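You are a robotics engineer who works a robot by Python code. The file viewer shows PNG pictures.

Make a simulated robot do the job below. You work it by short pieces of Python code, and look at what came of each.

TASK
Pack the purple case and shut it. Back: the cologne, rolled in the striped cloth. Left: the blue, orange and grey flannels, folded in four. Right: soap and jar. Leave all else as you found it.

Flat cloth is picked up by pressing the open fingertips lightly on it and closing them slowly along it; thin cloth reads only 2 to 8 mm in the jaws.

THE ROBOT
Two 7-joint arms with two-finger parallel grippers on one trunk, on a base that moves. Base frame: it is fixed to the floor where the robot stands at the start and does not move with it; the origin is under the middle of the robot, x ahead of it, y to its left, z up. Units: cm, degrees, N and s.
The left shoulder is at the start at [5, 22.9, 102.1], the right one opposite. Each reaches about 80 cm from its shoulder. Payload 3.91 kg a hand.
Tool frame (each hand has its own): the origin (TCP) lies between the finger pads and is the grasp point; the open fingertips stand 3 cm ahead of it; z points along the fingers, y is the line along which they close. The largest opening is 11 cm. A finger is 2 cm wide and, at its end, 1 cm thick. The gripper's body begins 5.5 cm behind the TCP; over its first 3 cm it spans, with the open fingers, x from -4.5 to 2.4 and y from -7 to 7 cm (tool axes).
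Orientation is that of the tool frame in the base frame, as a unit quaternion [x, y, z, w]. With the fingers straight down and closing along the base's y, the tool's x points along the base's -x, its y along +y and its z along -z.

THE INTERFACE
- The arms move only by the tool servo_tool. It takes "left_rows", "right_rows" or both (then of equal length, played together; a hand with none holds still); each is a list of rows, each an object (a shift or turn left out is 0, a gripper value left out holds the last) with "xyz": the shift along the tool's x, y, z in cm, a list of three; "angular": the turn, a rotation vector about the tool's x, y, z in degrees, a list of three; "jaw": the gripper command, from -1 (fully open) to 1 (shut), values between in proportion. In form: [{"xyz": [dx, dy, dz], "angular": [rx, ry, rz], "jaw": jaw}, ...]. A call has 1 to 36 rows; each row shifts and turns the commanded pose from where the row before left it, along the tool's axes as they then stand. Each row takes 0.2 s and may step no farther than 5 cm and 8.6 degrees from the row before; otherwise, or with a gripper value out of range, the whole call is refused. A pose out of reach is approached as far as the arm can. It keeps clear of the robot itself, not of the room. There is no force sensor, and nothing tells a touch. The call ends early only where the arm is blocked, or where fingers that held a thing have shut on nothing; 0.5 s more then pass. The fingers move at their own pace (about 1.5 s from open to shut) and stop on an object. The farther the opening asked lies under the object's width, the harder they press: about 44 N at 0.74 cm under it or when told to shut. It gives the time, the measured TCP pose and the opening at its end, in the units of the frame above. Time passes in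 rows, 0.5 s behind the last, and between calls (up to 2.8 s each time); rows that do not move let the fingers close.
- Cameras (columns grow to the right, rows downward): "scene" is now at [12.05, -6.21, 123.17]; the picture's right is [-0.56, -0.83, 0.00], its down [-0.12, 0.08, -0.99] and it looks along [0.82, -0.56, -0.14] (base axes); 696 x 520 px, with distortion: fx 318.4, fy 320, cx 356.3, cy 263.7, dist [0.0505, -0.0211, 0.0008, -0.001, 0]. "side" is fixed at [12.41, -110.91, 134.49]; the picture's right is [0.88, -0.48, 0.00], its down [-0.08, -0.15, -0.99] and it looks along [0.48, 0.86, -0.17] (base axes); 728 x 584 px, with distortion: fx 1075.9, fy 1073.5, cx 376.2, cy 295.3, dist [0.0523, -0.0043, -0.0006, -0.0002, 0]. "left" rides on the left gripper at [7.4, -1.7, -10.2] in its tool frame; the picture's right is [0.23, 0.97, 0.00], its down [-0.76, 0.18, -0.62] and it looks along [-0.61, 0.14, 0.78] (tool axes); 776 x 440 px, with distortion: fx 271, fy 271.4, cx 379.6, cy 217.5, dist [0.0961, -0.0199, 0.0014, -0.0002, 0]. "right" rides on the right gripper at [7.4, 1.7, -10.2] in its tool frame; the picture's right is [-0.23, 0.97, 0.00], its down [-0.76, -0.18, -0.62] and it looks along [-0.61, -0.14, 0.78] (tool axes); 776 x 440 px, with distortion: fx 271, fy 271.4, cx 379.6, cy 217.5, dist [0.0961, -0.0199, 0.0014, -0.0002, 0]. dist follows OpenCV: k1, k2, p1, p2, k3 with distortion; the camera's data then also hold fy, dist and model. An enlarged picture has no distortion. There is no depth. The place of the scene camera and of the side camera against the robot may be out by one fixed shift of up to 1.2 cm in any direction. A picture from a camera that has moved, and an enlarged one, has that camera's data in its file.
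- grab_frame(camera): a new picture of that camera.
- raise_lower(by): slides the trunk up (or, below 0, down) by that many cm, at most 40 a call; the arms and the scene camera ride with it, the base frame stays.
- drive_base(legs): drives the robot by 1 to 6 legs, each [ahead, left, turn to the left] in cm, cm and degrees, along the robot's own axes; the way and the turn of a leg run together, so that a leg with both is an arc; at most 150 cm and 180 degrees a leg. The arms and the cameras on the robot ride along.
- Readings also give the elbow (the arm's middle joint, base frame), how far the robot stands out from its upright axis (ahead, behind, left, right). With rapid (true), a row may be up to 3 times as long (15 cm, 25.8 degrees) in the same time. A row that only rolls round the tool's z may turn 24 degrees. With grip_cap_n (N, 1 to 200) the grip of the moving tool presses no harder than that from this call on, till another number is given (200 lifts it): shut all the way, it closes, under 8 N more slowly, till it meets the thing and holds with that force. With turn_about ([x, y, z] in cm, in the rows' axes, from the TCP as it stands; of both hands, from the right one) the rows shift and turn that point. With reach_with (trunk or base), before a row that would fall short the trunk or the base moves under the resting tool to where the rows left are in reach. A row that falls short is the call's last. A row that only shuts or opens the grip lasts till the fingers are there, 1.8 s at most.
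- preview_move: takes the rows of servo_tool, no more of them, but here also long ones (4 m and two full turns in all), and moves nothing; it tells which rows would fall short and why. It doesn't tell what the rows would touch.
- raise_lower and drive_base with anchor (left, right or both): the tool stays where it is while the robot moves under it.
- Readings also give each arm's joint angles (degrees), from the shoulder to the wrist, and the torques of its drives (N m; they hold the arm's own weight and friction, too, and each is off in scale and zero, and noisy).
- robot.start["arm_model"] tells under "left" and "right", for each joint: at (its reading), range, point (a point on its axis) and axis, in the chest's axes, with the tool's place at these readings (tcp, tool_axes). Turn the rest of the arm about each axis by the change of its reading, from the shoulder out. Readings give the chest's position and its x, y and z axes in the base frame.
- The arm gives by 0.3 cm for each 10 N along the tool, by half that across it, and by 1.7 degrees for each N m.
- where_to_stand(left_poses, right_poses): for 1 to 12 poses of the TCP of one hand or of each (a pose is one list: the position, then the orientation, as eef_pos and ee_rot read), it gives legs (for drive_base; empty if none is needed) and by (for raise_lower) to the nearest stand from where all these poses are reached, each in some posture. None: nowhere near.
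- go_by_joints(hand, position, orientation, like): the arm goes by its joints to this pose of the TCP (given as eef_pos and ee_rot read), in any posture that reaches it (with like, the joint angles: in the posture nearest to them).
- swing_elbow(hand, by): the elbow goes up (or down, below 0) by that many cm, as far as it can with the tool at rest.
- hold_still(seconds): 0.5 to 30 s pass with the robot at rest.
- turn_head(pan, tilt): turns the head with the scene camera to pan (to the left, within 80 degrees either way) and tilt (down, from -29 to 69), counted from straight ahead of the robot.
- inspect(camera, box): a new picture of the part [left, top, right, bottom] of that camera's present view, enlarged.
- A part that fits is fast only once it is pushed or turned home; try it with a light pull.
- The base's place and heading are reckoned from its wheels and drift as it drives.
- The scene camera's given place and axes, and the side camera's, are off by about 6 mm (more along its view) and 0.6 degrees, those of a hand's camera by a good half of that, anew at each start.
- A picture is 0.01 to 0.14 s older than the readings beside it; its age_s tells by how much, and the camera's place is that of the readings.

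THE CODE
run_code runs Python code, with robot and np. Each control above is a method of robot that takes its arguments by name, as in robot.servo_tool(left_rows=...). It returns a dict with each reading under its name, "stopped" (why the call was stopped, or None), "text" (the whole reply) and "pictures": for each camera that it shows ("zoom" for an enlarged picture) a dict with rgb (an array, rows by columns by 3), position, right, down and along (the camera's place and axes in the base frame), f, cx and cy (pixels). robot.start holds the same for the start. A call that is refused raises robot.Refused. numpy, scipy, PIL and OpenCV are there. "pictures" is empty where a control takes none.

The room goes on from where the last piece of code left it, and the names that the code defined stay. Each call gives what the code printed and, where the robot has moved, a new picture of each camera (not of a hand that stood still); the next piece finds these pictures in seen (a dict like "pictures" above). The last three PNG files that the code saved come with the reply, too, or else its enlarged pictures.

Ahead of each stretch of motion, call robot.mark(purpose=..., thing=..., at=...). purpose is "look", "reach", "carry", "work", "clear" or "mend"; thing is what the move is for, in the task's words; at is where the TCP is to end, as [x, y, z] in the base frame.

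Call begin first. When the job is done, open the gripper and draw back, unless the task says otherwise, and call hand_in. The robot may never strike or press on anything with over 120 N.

Request:
begin()

```text
The code runs in /workdir/runs/start0.
time_s: 0.0
left_eef_pos: [49.6, 7.75, 119.31]
left_ee_rot: [0.0, 1.0, 0.002, -0.001]
left_grip_width: 11.0
left_joint angles: [136.9, 0.3, -116.9, 34.7, -42.6, 115.5, -146.3]
left_joint torques: [12.91, 2.01, 1.76, -3.65, -0.05, -0.01, 0.05]
left_elbow: [26.81, 21.3, 124.21]
right_eef_pos: [34.47, -23.72, 117.26]
right_ee_rot: [0.003, 1.0, 0.003, -0.001]
right_grip_width: 11.0
right_joint angles: [161.5, 41.7, -122.4, 92.4, -39.7, 109.3, -135.4]
right_joint torques: [7.53, -4.35, 4.0, -3.7, 0.02, -0.04, -0.05]
right_elbow: [13.69, -42.3, 124.82]
trunk travel left (down, up): [-24.1, 26.2]
robot x, y, heading: [-0.19, -0.13, 0.5]
stands out: [54.0, 30.0, 30.0, 50.0]
chest position: [0.0, 0.0, 102.11]
chest axes: [[1.0, 0.0, 0.0], [0.0, 1.0, 0.0], [0.0, 0.0, 1.0]]
head pan, tilt: [-34.2, 8.3]
at 0 s; pictures: scene, right, left, side
```

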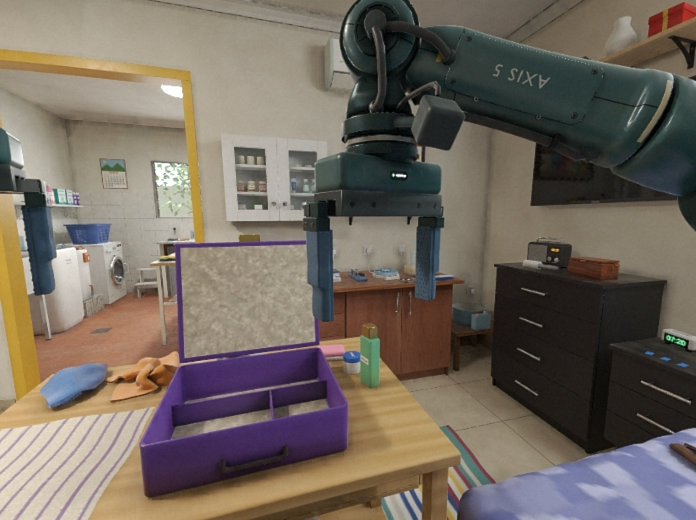

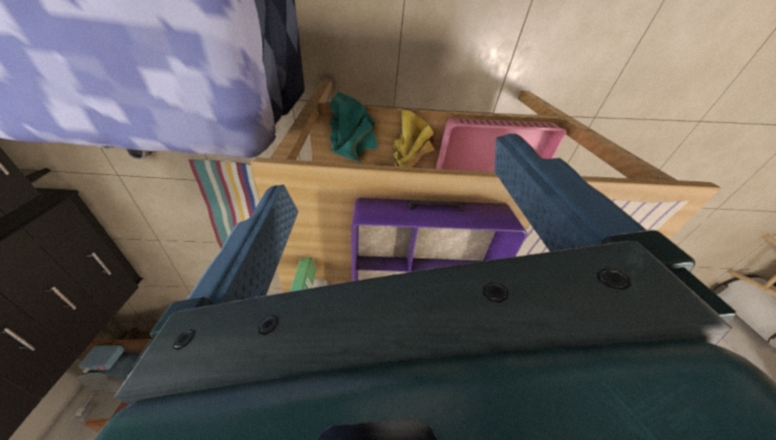

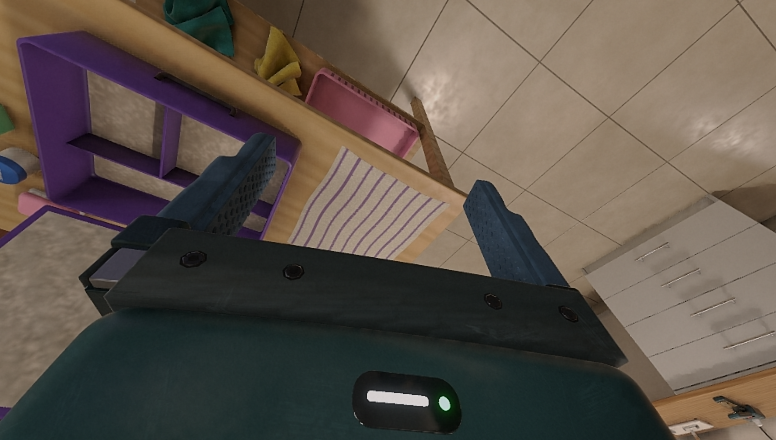

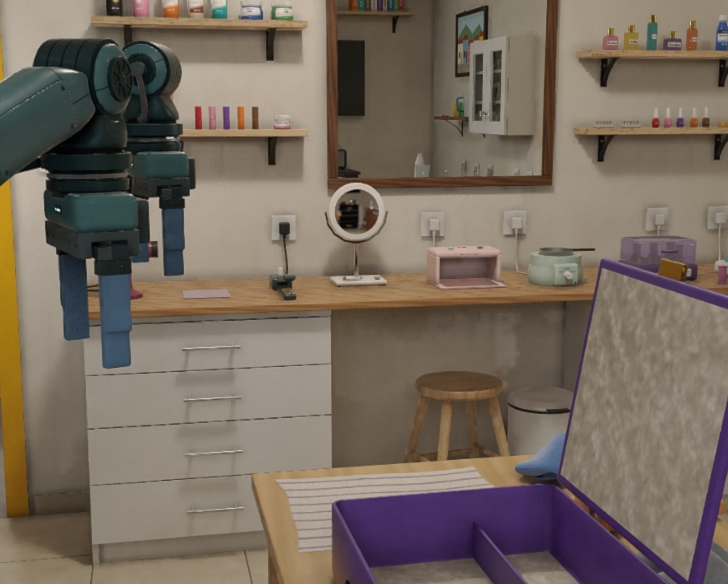

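```python
print(robot.start.keys())
for k,v in robot.start.items():
    if k not in ('pictures','text'): print(k,v)
for k,v in robot.start['pictures'].items():
    print(k,{a:b for a,b in v.items() if a!='rgb'})
robot.mark(purpose="look",thing="table with the purple case",at=[49.6,7.75,119.3])
r=robot.turn_head(pan=-14,tilt=30)
print(r['text'])
```

```text
dict_keys(['stopped', 'text', 'time_s', 'left_eef_pos', 'left_ee_rot', 'left_grip_width', 'left_joint angles', 'left_joint torques', 'left_elbow', 'right_eef_pos', 'right_ee_rot', 'right_grip_width', 'right_joint angles', 'right_joint torques', 'right_elbow', 'trunk travel left (down, up)', 'robot x, y, heading', 'stands out', 'chest position', 'chest axes', 'head pan, tilt', 'pictures', 'arm_model'])
stopped None
time_s 0.0
left_eef_pos [49.6, 7.75, 119.31]
left_ee_rot [0.0, 1.0, 0.002, -0.001]
left_grip_width 11.0
left_joint angles [136.9, 0.3, -116.9, 34.7, -42.6, 115.5, -146.3]
left_joint torques [12.91, 2.01, 1.76, -3.65, -0.05, -0.01, 0.05]
left_elbow [26.81, 21.3, 124.21]
right_eef_pos [34.47, -23.72, 117.26]
right_ee_rot [0.003, 1.0, 0.003, -0.001]
right_grip_width 11.0
right_joint angles [161.5, 41.7, -122.4, 92.4, -39.7, 109.3, -135.4]
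right_joint torques [7.53, -4.35, 4.0, -3.7, 0.02, -0.04, -0.05]
right_elbow [13.69, -42.3, 124.82]
trunk travel left (down, up) [-24.1, 26.2]
robot x, y, heading [-0.19, -0.13, 0.5]
stands out [54.0, 30.0, 30.0, 50.0]
chest position [0.0, 0.0, 102.11]
chest axes [[1.0, 0.0, 0.0], [0.0, 1.0, 0.0], [0.0, 0.0, 1.0]]
head pan, tilt [-34.2, 8.3]
arm_model {'left': {'at': [136.93, 0.32, -116.95, 34.68, -42.58, 115.45, -146.31], 'range': [[-66.0, 170.0], [-23.0, 147.0], [-147.0, 147.0], [2.0, 144.0], [-164.0, 164.0], [-115.0, 115.0], [-172.0, 172.0]], 'point': [[5.0, 16.46, 0.0], [5.0, 22.9, 0.0], [11.35, 22.95, 6.79], [26.84, 21.29, 22.03], [34.28, 17.94, 27.47], [49.62, 7.68, 36.17], [49.61, 7.7, 30.67]], 'axis': [[0.0, -1.0, 0.0], [-0.7305, 0.0, 0.6829], [-0.6829, -0.0055, -0.7305], [0.6495, 0.4532, -0.6106], [-0.7518, 0.5027, -0.4267], [0.5551, 0.8318, 0.0018], [0.0018, -0.0034, 1.0]], 'slides': [False, False, False, False, False, False, False], 'tcp': [49.58, 7.75, 17.17], 'tool_axes': [[-1.0, 0.0004, 0.0019], [0.0004, 1.0, 0.0034], [-0.0018, 0.0034, -1.0]]}, 'right': {'at': [161.55, 41.69, -122.37, 92.38, -39.66, 109.33, -135.38], 'range': [[-66.0, 170.0], [-23.0, 147.0], [-147.0, 147.0], [2.0, 144.0], [-164.0, 164.0], [-115.0, 115.0], [-172.0, 172.0]], 'point': [[5.0, -16.46, 0.0], [5.0, -22.9, 0.0], [7.2, -29.09, 6.59], [13.7, -42.26, 22.68], [20.71, -37.22, 27.33], [34.49, -23.8, 34.14], [34.48, -23.77, 28.64]], 'axis': [[0.0, -1.0, 0.0], [0.9486, 0.0, -0.3165], [0.2364, -0.6652, 0.7083], [-0.6885, 0.3998, 0.6051], [0.6753, 0.6577, 0.3338], [-0.6989, 0.7152, 0.0046], [-0.0012, 0.0054, -1.0]], 'slides': [False, False, False, False, False, False, False], 'tcp': [34.46, -23.7, 15.14], 'tool_axes': [[-1.0, 0.0049, 0.0012], [0.0049, 1.0, 0.0053], [-0.0012, 0.0054, -1.0]]}}
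scene {'position': array([ 12.05,  -6.21, 123.17]), 'right': array([-0.5623, -0.827 ,  0.    ]), 'down': array([-0.1189,  0.0809, -0.9896]), 'along': array([ 0.8184, -0.5564, -0.1438]), 'f': 318.4, 'cx': 356.3, 'cy': 263.7, 'fy': 320.0, 'dist': array([ 0.0505, -0.0211,  0.0008, -0.001 ,  0.    ]), 'model': 'radial', 'age_s': 0.078}
right {'position': array([ 26.94, -21.96, 127.41]), 'right': array([0.2329, 0.9725, 0.0048]), 'down': array([ 0.7617, -0.1856,  0.6208]), 'along': array([ 0.6046, -0.141 , -0.7839]), 'f': 271.0, 'cx': 379.6, 'cy': 217.5, 'fy': 271.4, 'dist': array([ 0.0961, -0.0199,  0.0014, -0.0002,  0.    ]), 'model': 'radial', 'age_s': 0.098}
left {'position': array([ 42.2 ,   5.82, 129.43]), 'right': array([-0.226 ,  0.9741,  0.0039]), 'down': array([0.7634, 0.1745, 0.6218]), 'along': array([ 0.605 ,  0.1435, -0.7832]), 'f': 271.0, 'cx': 379.6, 'cy': 217.5, 'fy': 271.4, 'dist': array([ 0.0961, -0.0199,  0.0014, -0.0002,  0.    ]), 'model': 'radial', 'age_s': 0.089}
side {'position': array([  12.41, -110.91,  134.49]), 'right': array([ 0.875 , -0.4841,  0.    ]), 'down': array([-0.0809, -0.1461, -0.986 ]), 'along': array([ 0.4773,  0.8627, -0.167 ]), 'f': 1075.9, 'cx': 376.2, 'cy': 295.3, 'fy': 1073.5, 'dist': array([ 0.0523, -0.0043, -0.0006, -0.0002,  0.    ]), 'model': 'radial', 'age_s': 0.086}
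time_s: 1.2
left_eef_pos: [49.6, 7.76, 119.31]
left_ee_rot: [0.0, 1.0, 0.002, -0.001]
left_grip_width: 11.0
left_joint angles: [136.9, 0.3, -116.9, 34.7, -42.6, 115.5, -146.3]
left_joint torques: [12.94, 2.21, 1.88, -3.39, -0.01, 0.03, 0.09]
left_elbow: [26.81, 21.3, 124.21]
right_eef_pos: [34.47, -23.72, 117.26]
right_ee_rot: [0.003, 1.0, 0.003, -0.001]
right_grip_width: 11.0
right_joint angles: [161.5, 41.7, -122.4, 92.4, -39.7, 109.3, -135.4]
right_joint torques: [7.61, -4.28, 3.97, -3.88, 0.02, -0.05, -0.05]
right_elbow: [13.69, -42.3, 124.82]
trunk travel left (down, up): [-24.1, 26.2]
robot x, y, heading: [-0.19, -0.13, 0.5]
stands out: [54.0, 30.0, 30.0, 50.0]
chest position: [0.0, 0.0, 102.11]
chest axes: [[1.0, 0.0, 0.0], [0.0, 1.0, 0.0], [0.0, 0.0, 1.0]]
head pan, tilt: [-14.0, 29.9]
at 1 s; pictures: scene, side
```

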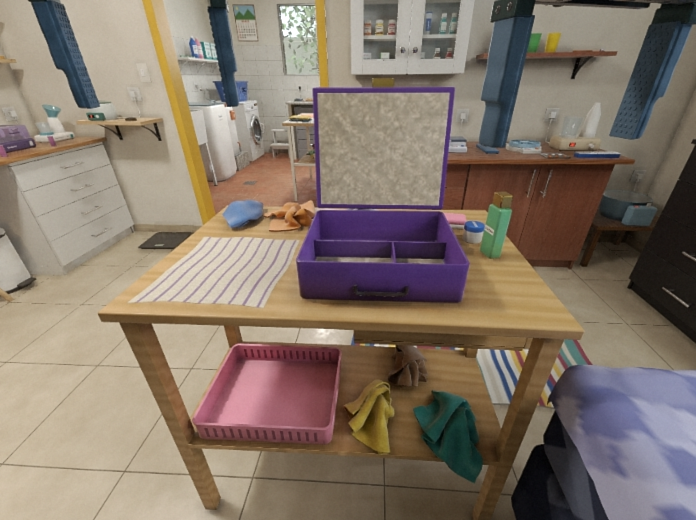

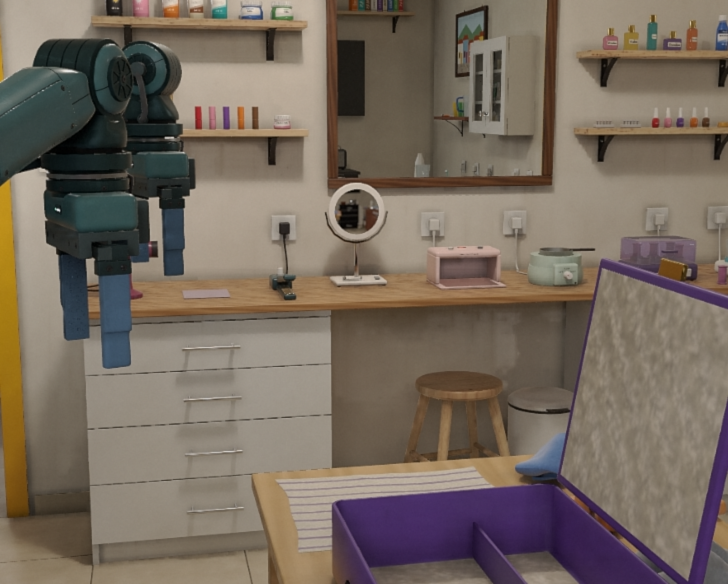

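```python
import cv2
from PIL import Image
def save(p,name):
    Image.fromarray(p['rgb']).save(name)
S1=seen['scene']; SD=seen['side']
zs={}
for n,b in dict(a=[200,170,360,290],b=[400,160,560,280],c=[320,320,500,490]).items():
    z=robot.inspect(camera='scene',box=b)['pictures']['zoom']; zs[n]=z; save(z,f'z{n}.png'); print({a:b for a,b in z.items() if a!='rgb'}, z['rgb'].shape)
```

```text
{'position': array([ 13.21,  -2.57, 119.04]), 'right': array([-0.2422, -0.9702,  0.    ]), 'down': array([-0.4841,  0.1208, -0.8667]), 'along': array([ 0.8409, -0.2099, -0.4989]), 'f': 1383.5, 'cx': 675.3, 'cy': 403.5, 'age_s': 0.095} (517, 696, 3)
{'position': array([ 13.21,  -2.57, 119.04]), 'right': array([-0.2422, -0.9702,  0.    ]), 'down': array([-0.4841,  0.1208, -0.8667]), 'along': array([ 0.8409, -0.2099, -0.4989]), 'f': 1384.4, 'cx': -183.0, 'cy': 446.6, 'age_s': 0.095} (517, 696, 3)
{'position': array([ 13.21,  -2.57, 119.04]), 'right': array([-0.2422, -0.9702,  0.    ]), 'down': array([-0.4841,  0.1208, -0.8667]), 'along': array([ 0.8409, -0.2099, -0.4989]), 'f': 998.1, 'cx': 181.5, 'cy': -173.8, 'age_s': 0.095} (517, 696, 3)
at 1 s; pictures: za.png, zb.png, zc.png
```

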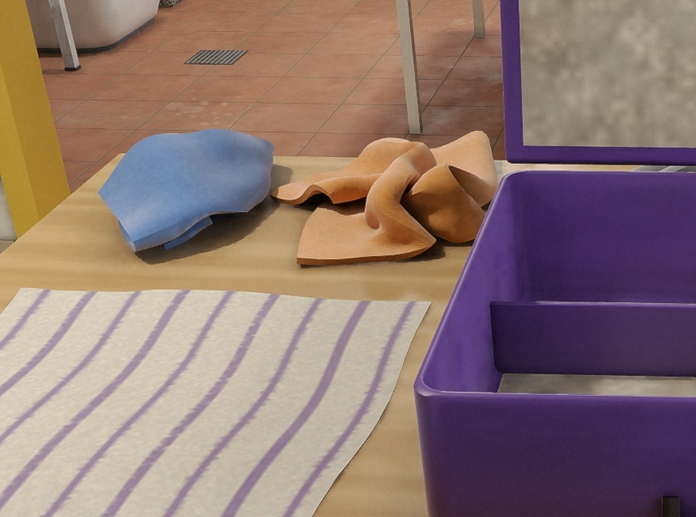

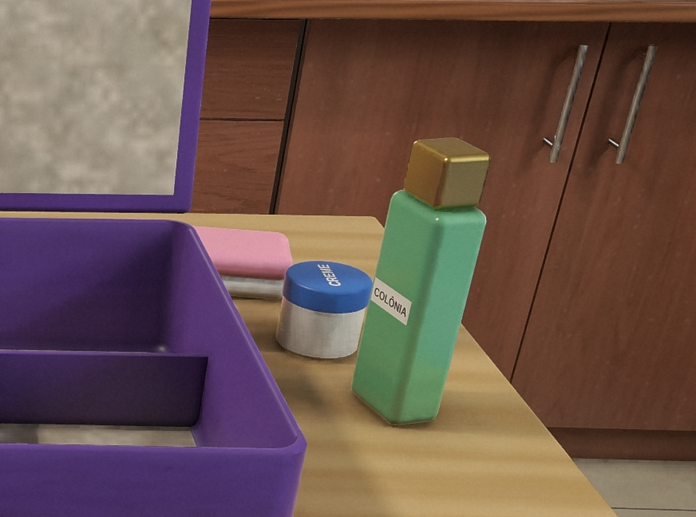

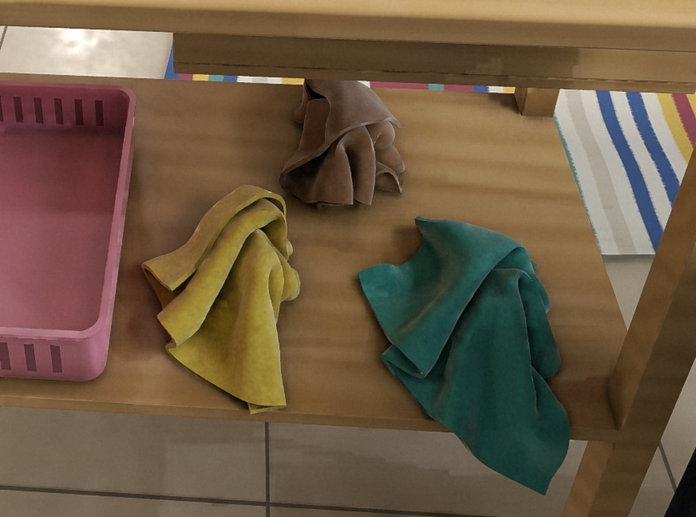

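```python
from scipy.spatial.transform import Rotation as Rot
np.set_printoptions(precision=2,suppress=True)
def Kd(p):
    K=np.array([[p['f'],0,p['cx']],[0,p.get('fy',p['f']),p['cy']],[0,0,1.]])
    d=np.array(p.get('dist',np.zeros(5)),float)
    return K,d
def Rc(p): return np.array([p['right'],p['down'],p['along']],float).T
def ray(p,u,v):
    K,d=Kd(p)
    x=cv2.undistortPointsIter(np.array([[[u,v]]],float),K,d,None,None,(cv2.TERM_CRITERIA_COUNT|cv2.TERM_CRITERIA_EPS,100,1e-9)).ravel()
    r=Rc(p)@np.array([x[0],x[1],1.]); return np.array(p['position'],float), r/np.linalg.norm(r)
def onz(p,u,v,z):
    o,r=ray(p,u,v); return o+r*(z-o[2])/r[2]
def proj(p,P):
    P=np.atleast_2d(np.array(P,float)); K,d=Kd(p)
    Q=(P-p['position'])@Rc(p)
    uv,_=cv2.projectPoints(Q,np.zeros(3),np.zeros(3),K,d); return uv.reshape(-1,2)
def tri(*obs):
    A=np.zeros((3,3));b=np.zeros(3);rs=[]
    for p,u,v in obs:
        o,r=ray(p,u,v);M=np.eye(3)-np.outer(r,r);A+=M;b+=M@o;rs.append((o,M))
    X=np.linalg.solve(A,b); return X,np.array([np.linalg.norm(M@(X-o)) for o,M in rs])
def zoom(cam,box,name=None):
    z=robot.inspect(camera=cam,box=[int(b) for b in box])['pictures']['zoom']
    if name: save(z,name+'.png')
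    return z
z1=zoom('scene',[300,180,420,270],'z1')
z2=zoom('side',[480,400,728,584],'z2')
z3=zoom('side',[230,420,480,584],'z3')
S0=robot.start['pictures']['scene'];L0=robot.start['pictures']['left'];R0=robot.start['pictures']['right']
# table front left corner, front right
print(tri((S1,99,313),(SD,252,475),(R0,720,186),(L0,467,194)))
print(tri((S1,583,330),(S0,461,456),(R0,252,161)))
```

```text
(array([69.37, 31.01, 82.  ]), array([0.19, 0.62, 0.46, 0.57]))
(array([ 43.57, -48.81,  83.04]), array([0.3 , 0.34, 0.06]))
at 1 s; pictures: z1.png, z2.png, z3.png
```

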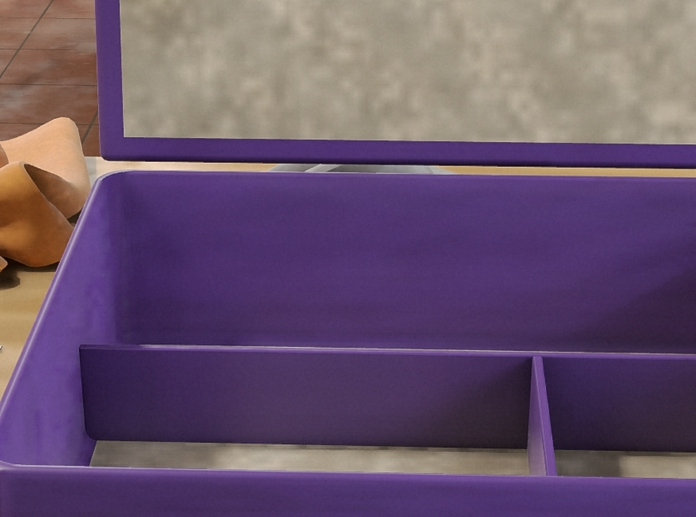

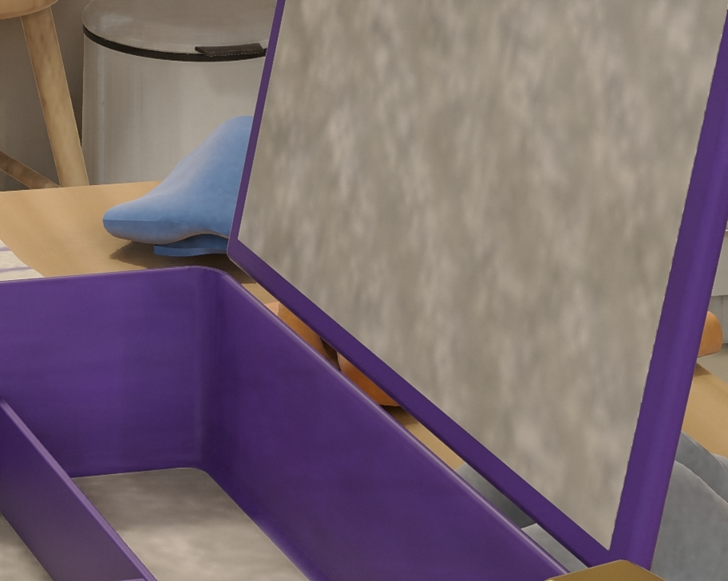

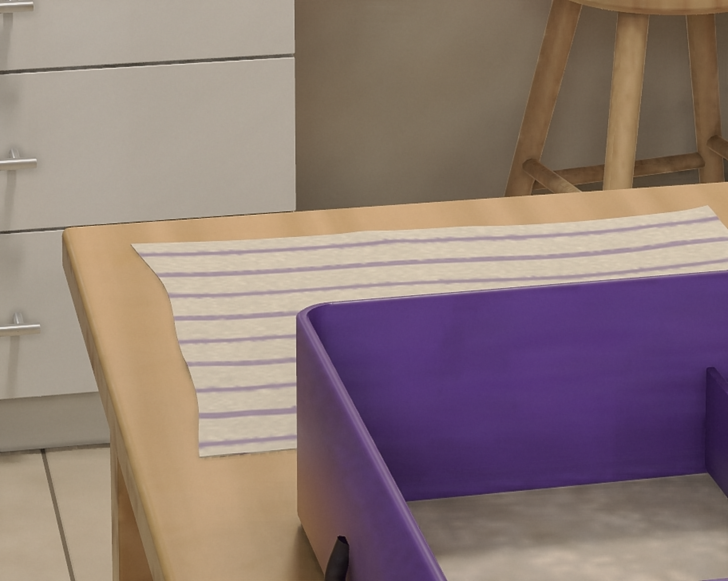

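```python
za,zb=zs['a'],zs['b']
print('case FL top',tri((za,415,390),(z3,302,309),(S0,139,446)))
print('case BL top',tri((za,508,173),(z2,212,268),(S0,179,366)))
print('lid TL',tri((S1,313,87),(SD,602,259),(S0,175,243)))
print('lid BL',tri((z1,101,160),(z2,229,258)))
print('table FL',tri((S1,99,313),(z3,64,228)))
print('cloth FL',tri((S1,128,302),(z3,131,244)))
print('cloth FR',tri((S1,263,307),(z3,199,457)))
print('cloth BL',tri((za,20,289),(z3,709,206)))
print('cap',tri((zb,447,147),(S0,370,325),(z2,610,570)))
for n,(u,v) in dict(FL=(99,313),FR=(583,330),clFL=(128,302),clFR=(263,307),clBL=(203,237),clBR=(301,240),caseFLb=(301,298),caseFRb=(462,302)).items(): print(n,onz(S1,u,v,82.5))
print('BL',onz(za,120,154,82.5),'BR',onz(zb,378,217,82.5))
for n,(u,v) in dict(FL=(296,262),FR=(469,265),BL=(317,210),BR=(443,211)).items(): print(n,onz(S1,u,v,91))
```

```text
case FL top (array([65.79, -4.36, 90.09]), array([0.1 , 0.07, 0.11]))
case BL top (array([ 91.47, -11.9 ,  90.  ]), array([0.14, 0.1 , 0.08]))
lid TL (array([ 96.85, -13.37, 117.25]), array([0.17, 0.21, 0.12]))
lid BL (array([ 92.36, -11.87,  90.28]), array([0.09, 0.09]))
table FL (array([70.15, 31.38, 81.79]), array([0.06, 0.06]))
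cloth FL (array([72.12, 27.35, 81.95]), array([0.04, 0.04]))
cloth FR (array([64.53,  2.81, 81.53]), array([0.16, 0.16]))
cloth BL (array([100.76,  18.51,  81.65]), array([0.16, 0.16]))
cap (array([ 73.54, -51.77,  96.73]), array([0.3 , 0.31, 0.25]))
FL [68.96 30.68 82.5 ]
FR [ 44.27 -49.33  82.5 ]
clFL [71.31 26.94 82.5 ]
clFR [63.46  2.71 82.5 ]
clBL [98.41 18.1  82.5 ]
clBR [90.41 -6.83 82.5 ]
caseFLb [64.55 -4.36 82.5 ]
caseFRb [ 55.9  -33.89  82.5 ]
BL [122.58  14.25  82.5 ] BR [ 97.89 -66.68  82.5 ]
FL [63.66 -4.11 91.  ]
FR [ 55.28 -33.34  91.  ]
BL [ 88.66 -11.34  91.  ]
BR [ 80.4  -41.32  91.  ]
at 1 s; pictures: none, as the robot has not moved
```

```python
robot.mark(purpose="look",thing="floor before the table",at=[49.6,7.75,119.3])
r=robot.turn_head(pan=5,tilt=60)
S2=r['pictures']['scene']
print({a:b for a,b in S2.items() if a!='rgb'})
```

```text
Traceback (most recent call last):
  File "code5", line 3, in <module>
    S2=r['pictures']['scene']
       ~~~~~~~~~~~~~^^^^^^^^^
KeyError: 'scene'
at 3 s; pictures: scene, side
```

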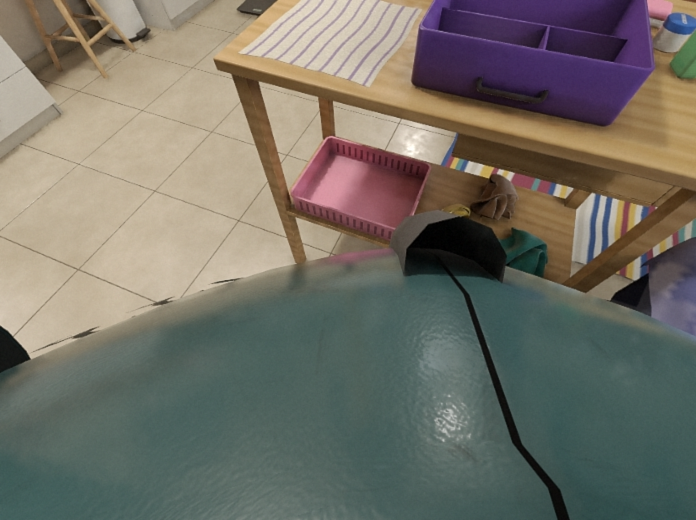

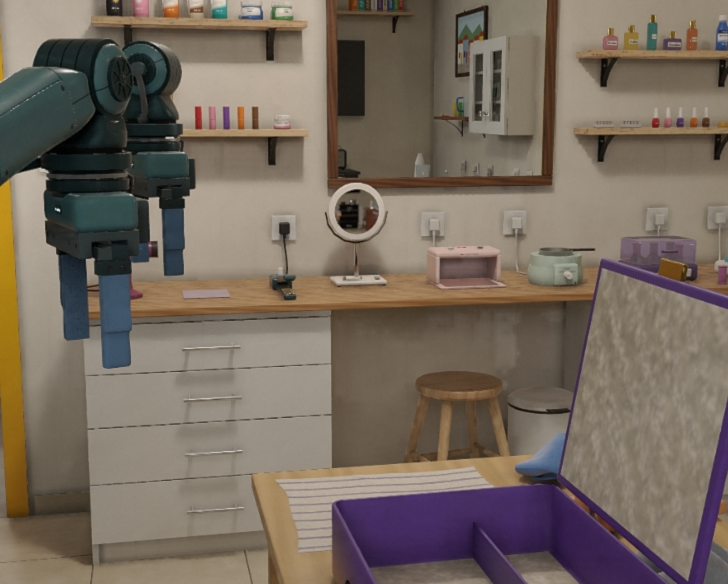

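```python
S2=seen['scene']
print({a:b for a,b in S2.items() if a!='rgb'})
ZT=81.7
FL=np.array([70.15,31.38,ZT]); FR=onz(S1,583,330,ZT); print(FR)
V=(FL-FR);print(np.linalg.norm(V));V/=np.linalg.norm(V);U=np.array([V[1],-V[0],0]);print(U,V,np.degrees(np.arctan2(U[1],U[0])))
def T(P): 
    P=np.array(P,float); return np.array([(P-FL)@U,(P-FL)@V,P[2]])
def W(u,v,z): 
    P=FL+u*U+v*V; P[2]=z; return P
print('robot',T([0,0,0]))
print('BL',T(onz(za,120,154,ZT)),'BR',T(onz(zb,378,217,ZT)))
print('leg foot FL',T(onz(S1,212,508,0)), T(onz(R0,521,91,0)),T(onz(L0,416,98,0)),'FR',T(onz(R0,326,77,0)))
X,e=tri((S1,190,447),(R0,565,118),(S2,290,214));print('shelf',T(X),e)
X,e=tri((S1,565,368),(S0,466,490),(R0,268,152));print('bed corner',T(X),e)
print('bed floor',T(onz(R0,303,85,0)),T(onz(R0,297,2,0)))
def ortho(p,z=ZT,ur=(-5,65),vr=(5,-92),s=10,name=None,grid=True):
    us=np.arange(ur[1],ur[0],-1/s);vs=np.arange(vr[0],vr[1],-1/s)
    UU,VV=np.meshgrid(us,vs,indexing='ij')
    P=FL[None,None]+UU[...,None]*U+VV[...,None]*V;P[...,2]=z
    uv=proj(p,P.reshape(-1,3)).reshape(UU.shape+(2,)).astype(np.float32)
    im=cv2.remap(np.ascontiguousarray(p['rgb']),uv[...,0],uv[...,1],cv2.INTER_CUBIC)
    if grid:
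        ov=im.copy()
        for u in range(int(np.ceil(ur[0]/5))*5,int(ur[1])+1,5):
            y=int(round((ur[1]-u)*s));cv2.line(ov,(0,y),(im.shape[1],y),(255,255,255),1);cv2.putText(im,str(u),(2,y-2),0,0.4,(255,0,0),1);cv2.putText(ov,str(u),(2,y-2),0,0.4,(255,0,0),1)
        for v in range(int(np.ceil(vr[1]/5))*5,int(vr[0])+1,5):
            x=int(round((vr[0]-v)*s));cv2.line(ov,(x,0),(x,im.shape[0]),(255,255,255),1);cv2.putText(im,str(v),(x+2,12),0,0.4,(255,0,0),1);cv2.putText(ov,str(v),(x+2,12),0,0.4,(255,0,0),1)
        im=cv2.addWeighted(im,0.75,ov,0.25,0)
    if name: Image.fromarray(im).save(name+'.png')
    return im
ortho(S1,name='o1');
for n,X in dict(caseFL=[65.79,-4.36,90.09],caseBL=[91.47,-11.9,90],lidTL=[96.85,-13.37,117.25],cap=[73.54,-51.77,96.73]).items(): print(n,T(X))
for n,(u,v) in dict(FL=(296,262),FR=(469,265),BL=(317,210),BR=(443,211)).items(): print(n,T(onz(S1,u,v,90.05)))
```

```text
{'position': array([ 10.47,   0.65, 114.17]), 'right': array([ 0.09, -1.  ,  0.  ]), 'down': array([-0.86, -0.07, -0.5 ]), 'along': array([ 0.5 ,  0.04, -0.87]), 'f': 318.4, 'cx': 356.3, 'cy': 263.7, 'fy': 320.0, 'dist': array([ 0.05, -0.02,  0.  , -0.  ,  0.  ]), 'model': 'radial', 'age_s': 0.079}
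[ 44.95 -50.35  81.7 ]
85.52901565877335
[ 0.96 -0.29  0.  ] [0.29 0.96 0.  ] -17.13359370995876
robot [-57.79 -50.65   0.  ]
BL [57.32  0.13 81.7 ] BR [ 57.58 -86.33  81.7 ]
leg foot FL [ 4.76 -0.6   0.  ] [ 2.69 -0.77  0.  ] [ 2.46 -0.68  0.  ] FR [  1.8  -83.75   0.  ]
shelf [ 0.17 -5.95 40.79] [0.21 1.04 0.83]
bed corner [  0.79 -86.4   72.82] [1.01 1.8  1.12]
bed floor [  5.57 -93.63   0.  ] [-20.84 -92.25   0.  ]
caseFL [  6.36 -35.44  90.09]
caseBL [ 33.12 -35.08  90.  ]
lidTL [ 38.7  -34.9  117.25]
cap [ 27.74 -78.46  96.73]
FL [  5.9  -35.38  90.05]
FR [  6.53 -66.8   90.05]
BL [ 32.8  -34.91  90.05]
BR [ 33.77 -67.04  90.05]
at 3 s; pictures: o1.png
```

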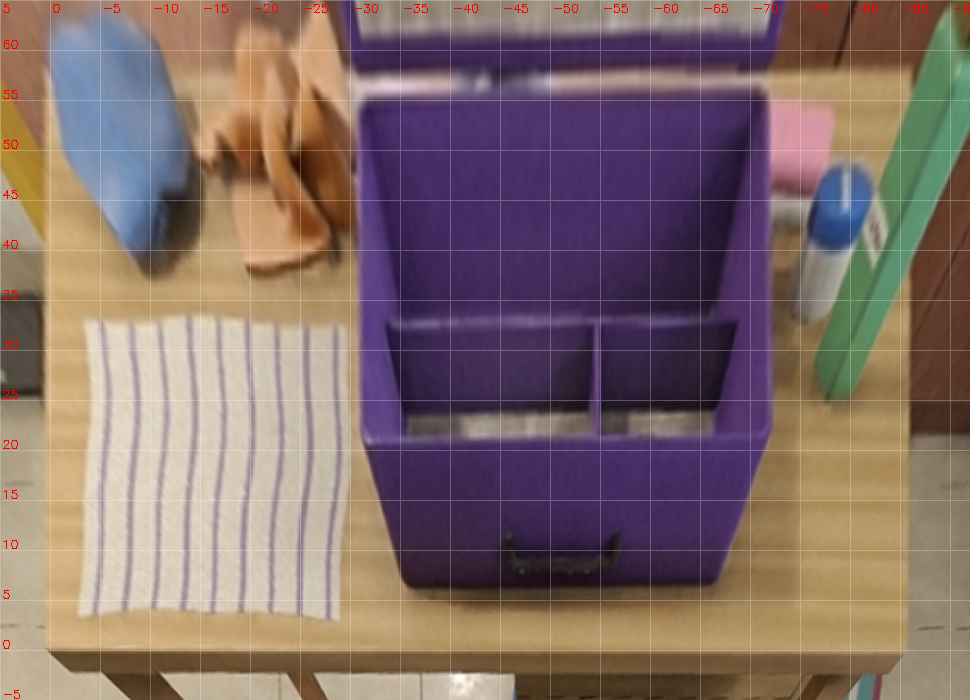

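```python
for n,(u,v) in dict(b1=(353,388),b2=(393,424),b3=(436,421)).items(): print(n,T(onz(zb,u,v,ZT)))
for z in (93.5,94,94.5):
    print(z,[T(onz(zb,u,v,z)) for u,v in [(393,193),(440,215),(485,212)]])
for z in (96.5,97,97.5):
    print(z,[T(onz(zb,u,v,z)) for u,v in [(412,143),(448,158),(489,155),(458,137)]])
print('jar bottom front',T(onz(zb,317,358,ZT)),'soap dish',T(onz(zb,280,298,ZT)))
z4=zoom('scene',[610,0,696,90],'z4')
z5=zoom('right',[270,240,350,310],'z5')
z6=zoom('left',[0,80,120,240],'z6')
```

```text
b1 [ 28.91 -76.55  81.7 ]
b2 [ 24.62 -77.55  81.7 ]
b3 [ 25.1  -80.06  81.7 ]
93.5 [array([ 29.12, -76.5 ,  93.5 ]), array([ 25.82, -77.91,  93.5 ]), array([ 26.4 , -80.42,  93.5 ])]
94 [array([ 27.68, -75.96,  94.  ]), array([ 24.45, -77.35,  94.  ]), array([ 25.02, -79.81,  94.  ])]
94.5 [array([ 26.24, -75.43,  94.5 ]), array([ 23.07, -76.79,  94.5 ]), array([ 23.63, -79.2 ,  94.5 ])]
96.5 [array([ 28.43, -76.66,  96.5 ]), array([ 26.  , -77.71,  96.5 ]), array([ 26.61, -79.98,  96.5 ]), array([ 29.62, -79.44,  96.5 ])]
97 [array([ 26.81, -76.05,  97.  ]), array([ 24.44, -77.08,  97.  ]), array([ 25.03, -79.3 ,  97.  ]), array([ 27.98, -78.77,  97.  ])]
97.5 [array([ 25.2 , -75.45,  97.5 ]), array([ 22.87, -76.45,  97.5 ]), array([ 23.46, -78.62,  97.5 ]), array([ 26.34, -78.1 ,  97.5 ])]
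jar bottom front [ 32.8  -75.47  81.7 ] soap dish [ 41.8  -75.33  81.7 ]
at 3 s; pictures: z4.png, z5.png, z6.png
```

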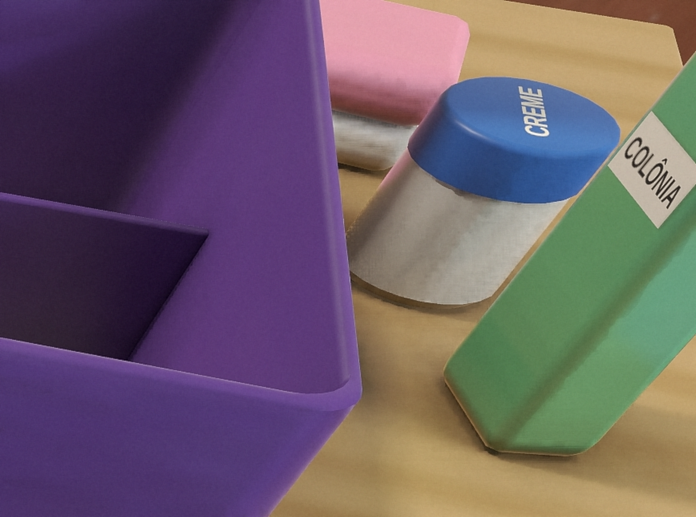

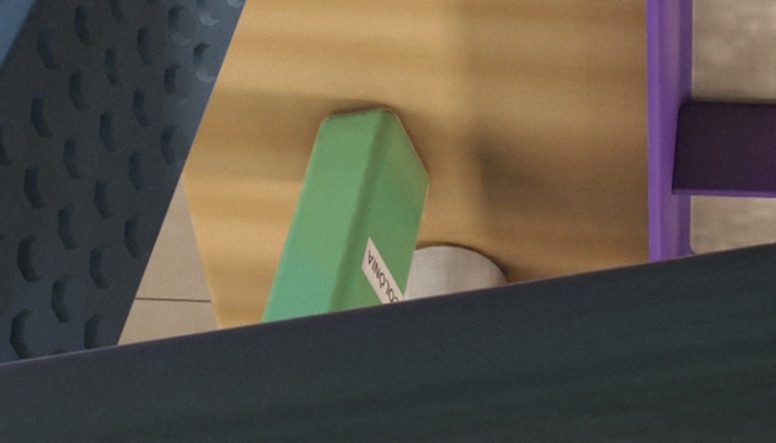

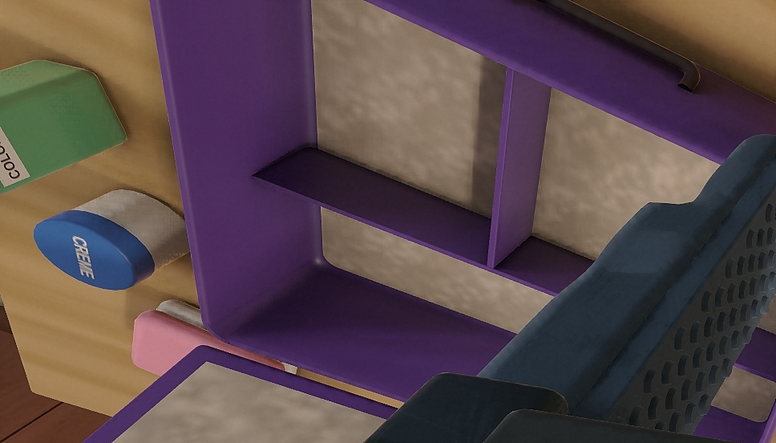

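```python
from scipy.spatial.transform import Slerp
from scipy.optimize import least_squares
AM=robot.start['arm_model']
ST=dict(r)   # last readings
def upd(r):
    for k,v in r.items():
        if k not in('pictures','text'): ST[k]=v
    return r
def pose(h): return np.array(ST[h+'_eef_pos'],float),Rot.from_quat(ST[h+'_ee_rot'])
def fk(h,q):
    m=AM[h];R=np.eye(3);t=np.zeros(3);pts=[]
    for i in range(7):
        a=np.array(m['axis'][i]);a=a/np.linalg.norm(a);p=np.array(m['point'][i])
        pts.append(R@p+t)
        Ri=Rot.from_rotvec(a*np.radians(q[i]-m['at'][i])).as_matrix()
        t=R@(p-Ri@p)+t;R=R@Ri
    return R@np.array(m['tcp'])+t,R@np.array(m['tool_axes']).T,np.array(pts)
def ik(h,p,Rm,q0,w=0.002):
    m=AM[h];lo,hi=np.array(m['range']).T
    def f(q):
        a,b,_=fk(h,q);return np.r_[a-p,20*Rot.from_matrix(b@Rm.T).as_rotvec(),w*(q-q0)]
    s=least_squares(f,np.clip(q0,lo+2.1,hi-2.1),bounds=(lo+2,hi-2));return s.x,np.linalg.norm(s.fun[:6])
def iks(h,p,Rm,n=12,seed=0):
    rg=np.random.default_rng(seed);lo,hi=np.array(AM[h]['range']).T;out=[]
    for i in range(n):
        q,e=ik(h,p,Rm,rg.uniform(lo,hi)*0.8+0.1*(lo+hi))
        if e<0.1: out.append((min(np.min(q-lo),np.min(hi-q)),q,fk(h,q)[2][3]))
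    return sorted(out,key=lambda x:-x[0])
def TF(): return np.array([U,V,[0,0,1.]]).T
def ori(cam=180,lean=(0,0)):
    """fingers down, camera side (tool x) at heading cam in the table frame; lean=(heading the fingers point to, angle)"""
    c=np.radians(cam);x=np.array([np.cos(c),np.sin(c),0]);z=np.array([0,0,-1.]);R=np.array([x,np.cross(z,x),z]).T
    d=np.radians(lean[0]);ax=np.array([np.sin(d),-np.cos(d),0])
    return Rot.from_matrix(TF()@Rot.from_rotvec(ax*np.radians(lean[1])).as_matrix()@R)
def chest(P,R,stand,zc):
    # stand=(u,v,heading in table frame)
    Rb=TF()@Rot.from_euler('z',stand[2],degrees=True).as_matrix();o=W(stand[0],stand[1],zc)
    return Rb.T@(P-o),Rb.T@R.as_matrix()
tests=[('right',W(26.7,-77,91),ori(-77,(-77,55))),('right',W(14,-18,85),ori(-90,(90,35))),('right',W(5,-23,84.7),ori(-90)),('left',W(5,-9,84.7),ori(90)),('right',W(31,-23,84.7),ori(-90,(0,10))),('left',W(31,-9,84.7),ori(90,(0,10))),('right',W(27,-51,86),ori(-90,(0,15)))]
for stand in [(-33,-30,0),(-24,-30,0)]:
  print(stand)
  for h,P,R in tests:
    o=iks(h,*chest(P,R,stand,117),n=8)
    print(h,T(P),[ (round(a),np.round(b),np.round(c)) for a,b,c in o[:2]])
```

```text
(-33, -30, 0)
right [ 26.7 -77.   91. ] [(24, array([  44.,   23.,  -21.,   63.,  -23.,  -91., -103.]), array([ 27., -34., -19.])), (23, array([  44.,    0.,   18.,   63.,  -60.,  -76., -120.]), array([ 28., -24., -21.]))]
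right [ 14. -18.  85.] [(12, array([  34.,  -11.,  -32.,   74., -142.,   86.,  130.]), array([ 23., -16., -24.])), (2, array([ 102.,  -10., -145.,   74.,    5.,   20.,  100.]), array([ 35., -17.,   5.]))]
right [  5.  -23.   84.7] [(12, array([ 104.,  -11., -131.,   89.,  110.,  -49.,   -4.]), array([ 35., -16.,   6.])), (2, array([  38.,   -6.,  -56.,   89., -149.,  113.,  154.]), array([ 25., -18., -23.]))]
left [ 5.  -9.  84.7] [(2, array([  22.,   34.,  -31.,  116., -136.,  113.,  133.]), array([ 17.,  39., -24.])), (2, array([ 111.,   37., -145.,  116.,  -92.,   46.,  161.]), array([29., 41.,  8.]))]
right [ 31.  -23.   84.7] []
left [31.  -9.  84.7] [(4, array([  54.,    7.,  -22.,   48., -160.,   89.,  101.]), array([ 31.,  26., -16.])), (2, array([  95.,  -16.,  145.,   48., -132.,  -48., -108.]), array([35., 15.,  1.]))]
right [ 27. -51.  86.] [(5, array([  43.,   12.,  -22.,   72., -159.,   95.,  106.]), array([ 27., -29., -21.])), (2, array([ 104.,   20., -145.,   72.,  -67.,   38.,  131.]), array([ 34., -32.,   6.]))]
(-24, -30, 0)
right [ 26.7 -77.   91. ] [(14, array([ 25.,  23.,  -7.,  91., 150.,  99.,  68.]), array([ 19., -35., -25.])), (13, array([  31.,  -10.,   28.,   91.,  -63.,  -73., -136.]), array([ 22., -18., -25.]))]
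right [ 14. -18.  85.] [(16, array([  21.,   -7.,  -40.,   95., -146.,   90.,  139.]), array([ 18., -18., -28.])), (2, array([ 109.,  -11., -145.,   96.,   49.,    5.,   61.]), array([ 34., -16.,   8.]))]
right [  5.  -23.   84.7] [(11, array([  95.,   -6., -119.,  104.,  -92.,   60., -161.]), array([ 36., -18.,   2.])), (9, array([  81.,    1., -107.,  104., -104.,   76., -163.]), array([ 36., -21.,  -6.]))]
left [ 5.  -9.  84.7] [(3, array([  77.,   60., -108.,  134., -116.,   75.,  169.]), array([22., 49., -4.])), (2, array([   9.,   40.,  -30.,  134., -137.,  113.,  142.]), array([ 10.,  42., -24.]))]
right [ 31.  -23.   84.7] [(11, array([  90.,  -12., -124.,   49.,  104.,  -59.,  -29.]), array([ 35., -15.,  -1.])), (2, array([  53.,  -16.,  -43.,   49., -162.,   92.,  133.]), array([ 29., -13., -17.]))]
left [31.  -9.  84.7] [(9, array([  38.,   16.,  -24.,   82., -155.,  102.,  111.]), array([ 25.,  31., -23.])), (2, array([ 106.,   23., -145.,   82.,  -71.,   39.,  137.]), array([33., 34.,  6.]))]
right [ 27. -51.  86.] [(8, array([  29.,   20.,  -23.,   98., -156.,  103.,  115.]), array([ 21., -33., -25.])), (2, array([ 110.,   29., -145.,   98.,  -93.,   38.,  158.]), array([ 31., -37.,   8.]))]
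at 3 s; pictures: none, as the robot has not moved
```

```python
def ik3(h,p,Rm,j3,fam):
    lo,hi=np.array(AM[h]['range']).T
    best=None
    for q0 in ([60-j3*0.35,10,j3,70,-110,70,0],):
        q0=np.array(q0,float)
        def f1(x):
            q=q0.copy();q[[0,1,3]]=x;return fk(h,q)[2][5]-(p-19.0*Rm[:,2])
        s=least_squares(f1,q0[[0,1,3]],bounds=([-90,-80,0.5],[200,100,170]))
        q=q0.copy();q[[0,1,3]]=s.x
        if np.linalg.norm(s.fun)>0.3: return None
        for st in ([-110,70,0],[-110,70,150],[0,70,-100],[100,70,0]):
            def f2(x):
                qq=q.copy();qq[4:]=x;return Rot.from_matrix(fk(h,qq)[1]@Rm.T).as_rotvec()
            s=least_squares(f2,np.array(st,float))
            if np.linalg.norm(s.fun)<1e-3: break
        q[4:]=(s.x+180)%360-180
        if (q[5]>0)!=(fam=='A'): q[4]+=180;q[5]*=-1;q[6]+=180;q[4:]=(q[4:]+180)%360-180
        return q
def marg(h,q):
    lo,hi=np.array(AM[h]['range']).T;return min(np.min(q-lo),np.min(hi-q))
for stand,zc in [((-25,-36,0),117),((-25,-20,0),117)]:
  print(stand,zc)
  for h,P,R in tests:
    print(h,T(P))
    for j3 in (-135,-110,-80,-40):
        q=ik3(h,*chest(P,R,stand,zc),j3,'B')
        if q is not None: print('    ',np.round(q),round(marg(h,q)),np.round(fk(h,q)[2][3]))
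```

```text
(-25, -36, 0) 117
right [ 26.7 -77.   91. ]
     [ 100.   39. -135.   90.   56.  -89.  -42.] 12 [ 30. -41.   3.]
     [  85.   46. -110.   90.   41. -100.  -51.] 15 [ 28. -44.  -3.]
     [  64.   48.  -80.   90.   24. -108.  -64.] 7 [ 25. -44. -10.]
     [  38.   36.  -40.   90.   -6. -111.  -88.] 4 [ 22. -40. -19.]
right [ 14. -18.  85.]
     [ 100.  -13. -135.   83.  131.  -11.  -24.] 10 [ 35. -15.   4.]
     [  81.   -1. -110.   83.   86.  -34.   -5.] 22 [ 35. -21.  -6.]
     [ 56.   2. -80.  83.  63. -59. -15.] 25 [ 31. -22. -17.]
     [ 24. -17. -40.  83.  28. -87. -42.] 6 [ 18. -13. -26.]
right [  5.  -23.   84.7]
     [ 115.  -30. -135.   91.  126.  -37.    3.] -7 [29. -6. 10.]
     [  85.  -11. -110.   91.   84.  -71.   14.] 12 [ 35. -15.  -3.]
     [  51.   -8.  -80.   91.   50. -103.    1.] 12 [ 29. -16. -19.]
     [   2.  -36.  -40.   91.  -28. -115.  -56.] -13 [  7.  -4. -24.]
left [ 5.  -9.  84.7]
     [ 102.   66. -135.  132.   70.  -62.  -21.] 12 [19. 51.  1.]
     [  80.   71. -110.  132.   67.  -71.  -25.] 12 [16. 52. -3.]
     [ 53.  72. -80. 132.  64. -79. -29.] 12 [14. 52. -7.]
     [ 18.  64. -40. 132.  59. -92. -36.] 12 [ 11.  50. -13.]
right [ 31.  -23.   84.7]
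     [  77.  -33. -135.    8.  120.  -67.  -48.] -10 [29. -5. -7.]
     [  76.  -32. -110.    8.   94.  -69.  -47.] -9 [29. -5. -7.]
     [ 73. -32. -80.   8.  62. -71. -48.] -9 [29. -5. -7.]
     [ 71. -34. -40.   8.  22. -73. -50.] -11 [29. -5. -7.]
left [31.  -9.  84.7]
     [ 100.   35. -135.   79.  102.  -46.  -51.] 12 [31. 39.  3.]
     [  86.   42. -110.   79.   85.  -60.  -50.] 37 [29. 42. -2.]
     [ 68.  43. -80.  79.  69. -74. -53.] 41 [27. 43. -9.]
     [ 45.  32. -40.  79.  45. -91. -65.] 24 [ 25.  38. -18.]
right [ 27. -51.  86.]
     [ 104.   24. -135.   94.   85.  -45.  -18.] 12 [ 33. -34.   6.]
     [  88.   34. -110.   94.   72.  -62.  -23.] 37 [ 32. -38.  -2.]
     [ 66.  35. -80.  94.  58. -79. -31.] 36 [ 29. -39. -10.]
     [ 39.  21. -40.  94.  32. -99. -51.] 16 [ 25. -33. -22.]
(-25, -20, 0) 117
right [ 26.7 -77.   91. ]
     [  99.   55. -135.   79.   46.  -74.  -58.] 12 [ 24. -47.   2.]
     [  84.   60. -110.   79.   36.  -81.  -66.] 34 [ 22. -49.  -2.]
     [ 64.  61. -80.  79.  25. -86. -75.] 29 [ 20. -49.  -7.]
     [ 39.  53. -40.  79.   7. -90. -90.] 25 [ 19. -47. -14.]
right [ 14. -18.  85.]
     [ 100.   17. -135.  105.  105.  -13.  -19.] 12 [ 35. -31.   4.]
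     [  81.   29. -110.  105.   84.  -35.  -15.] 37 [ 33. -36.  -5.]
     [ 56.  30. -80. 105.  72. -57. -22.] 39 [ 28. -37. -15.]
     [ 25.  13. -40. 105.  51. -87. -39.] 28 [ 19. -29. -27.]
right [  5.  -23.   84.7]
     [ 109.    2. -135.  119.   88.  -43.   19.] 12 [ 35. -23.   9.]
     [  83.   19. -110.  119.   73.  -74.   13.] 25 [ 35. -31.  -4.]
     [  52.   22.  -80.  119.   56. -101.   -0.] 14 [ 28. -33. -18.]
     [  10.   -3.  -40.  119.    4. -128.  -47.] -13 [ 12. -20. -30.]
left [ 5.  -9.  84.7]
     [ 105.   23. -135.  127.   76.  -51.   13.] 12 [33. 34.  6.]
     [  81.   36. -110.  127.   68.  -75.    5.] 17 [31. 40. -5.]
     [ 52.  38. -80. 127.  58. -96.  -6.] 17 [ 25.  41. -15.]
     [  15.   19.  -40.  127.   29. -124.  -36.] -9 [ 14.  32. -28.]
right [ 31.  -23.   84.7]
     [  98.    0. -135.   66.  110.  -49.  -32.] 12 [ 36. -22.   3.]
     [  85.    8. -110.   66.   85.  -64.  -29.] 31 [ 36. -26.  -3.]
     [ 68.  10. -80.  66.  60. -81. -35.] 33 [ 34. -26. -11.]
     [ 48.  -2. -40.  66.  22. -97. -53.] 18 [ 29. -21. -20.]
left [31.  -9.  84.7]
     [ 100.   13. -135.   74.  105.  -47.  -34.] 12 [35. 28.  4.]
     [  86.   21. -110.   74.   83.  -63.  -33.] 37 [34. 32. -3.]
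     [ 68.  23. -80.  74.  62. -79. -38.] 36 [ 32.  33. -11.]
     [ 46.  10. -40.  74.  30. -98. -56.] 17 [ 28.  27. -20.]
right [ 27. -51.  86.]
     [ 104.   48. -135.   94.   86.  -45.  -43.] 12 [ 26. -45.   4.]
     [  88.   55. -110.   94.   76.  -57.  -45.] 37 [ 24. -47.  -1.]
     [ 66.  56. -80.  94.  66. -69. -50.] 46 [ 22. -47.  -7.]
     [ 39.  46. -40.  94.  50. -86. -61.] 29 [ 20. -44. -16.]
at 3 s; pictures: none, as the robot has not moved
```

```python
def heading(): 
    a=np.array(ST['chest axes']);return np.degrees(np.arctan2(a[0][1],a[0][0]))
def brief():
    for h in('left','right'):
        p,R=pose(h);print(h,'T',T(p),'w',ST[h+'_grip_width'],'q',ST[h+'_joint angles'],'elb',T(ST[h+'_elbow']))
    print('t',ST['time_s'],'chest',T(ST['chest position']),'hd',round(heading()-np.degrees(np.arctan2(U[1],U[0])),2),'out',ST['stands out'],'stopped',ST['stopped'])
def tochest(P,R):
    A=np.array(ST['chest axes']).T;return A.T@(P-np.array(ST['chest position'])),A.T@R.as_matrix()
robot.mark(purpose="reach",thing="cologne",at=[41,-37,106])
upd(robot.raise_lower(by=15))
Rrel=Rot.from_matrix(TF().T)
PR=np.array([41,-37,106.]);RR=Rrel*ori(-77,(-77,45))
PL=np.array([38,24,110.]);RL=Rrel*ori(90)
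qR=ik3('right',*tochest(PR,RR),-100,'B');qL=ik3('left',*tochest(PL,RL),-100,'B');print(qR,qL)
r=upd(robot.go_by_joints(hand='right',position=PR.tolist(),orientation=RR.as_quat().tolist(),like=qR.tolist()));brief()
robot.mark(purpose="reach",thing="striped cloth",at=PL.tolist())
r=upd(robot.go_by_joints(hand='left',position=PL.tolist(),orientation=RL.as_quat().tolist(),like=qL.tolist()));brief()
upd(robot.turn_head(pan=-5,tilt=38))
```

```text
[ 102.72   60.86 -100.    122.04   62.52 -119.53  -50.85] [ 118.29   58.79 -100.    117.47  109.46  -96.03  -31.57]
left T [-12.73 -28.64 134.26] w 11.0 q [137.0, 0.3, -117.2, 34.8, -42.3, 115.3, -146.3] elb [-38.45 -22.41 139.2 ]
right T [ -7.7  -73.95 106.  ] w 11.0 q [112.9, 59.4, -111.9, 121.8, 66.8, -114.6, -48.2] elb [-23.12 -90.82 123.19]
t 10.5 chest [-57.8  -50.67 117.1 ] hd 17.13 out [54.0, 30.0, 30.0, 55.0] stopped None
left T [-28.61 -16.57 109.99] w 11.0 q [116.0, 58.9, -97.3, 117.7, 108.6, -97.2, -31.0] elb [-51.98   1.79 124.7 ]
right T [ -7.71 -73.94 106.01] w 11.0 q [112.8, 59.4, -111.9, 121.9, 66.7, -114.5, -48.3] elb [-23.12 -90.82 123.19]
t 15.7 chest [-57.81 -50.67 117.13] hd 17.13 out [48.0, 30.0, 55.0, 55.0] stopped None
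at 17 s; pictures: scene, right, left, side
```

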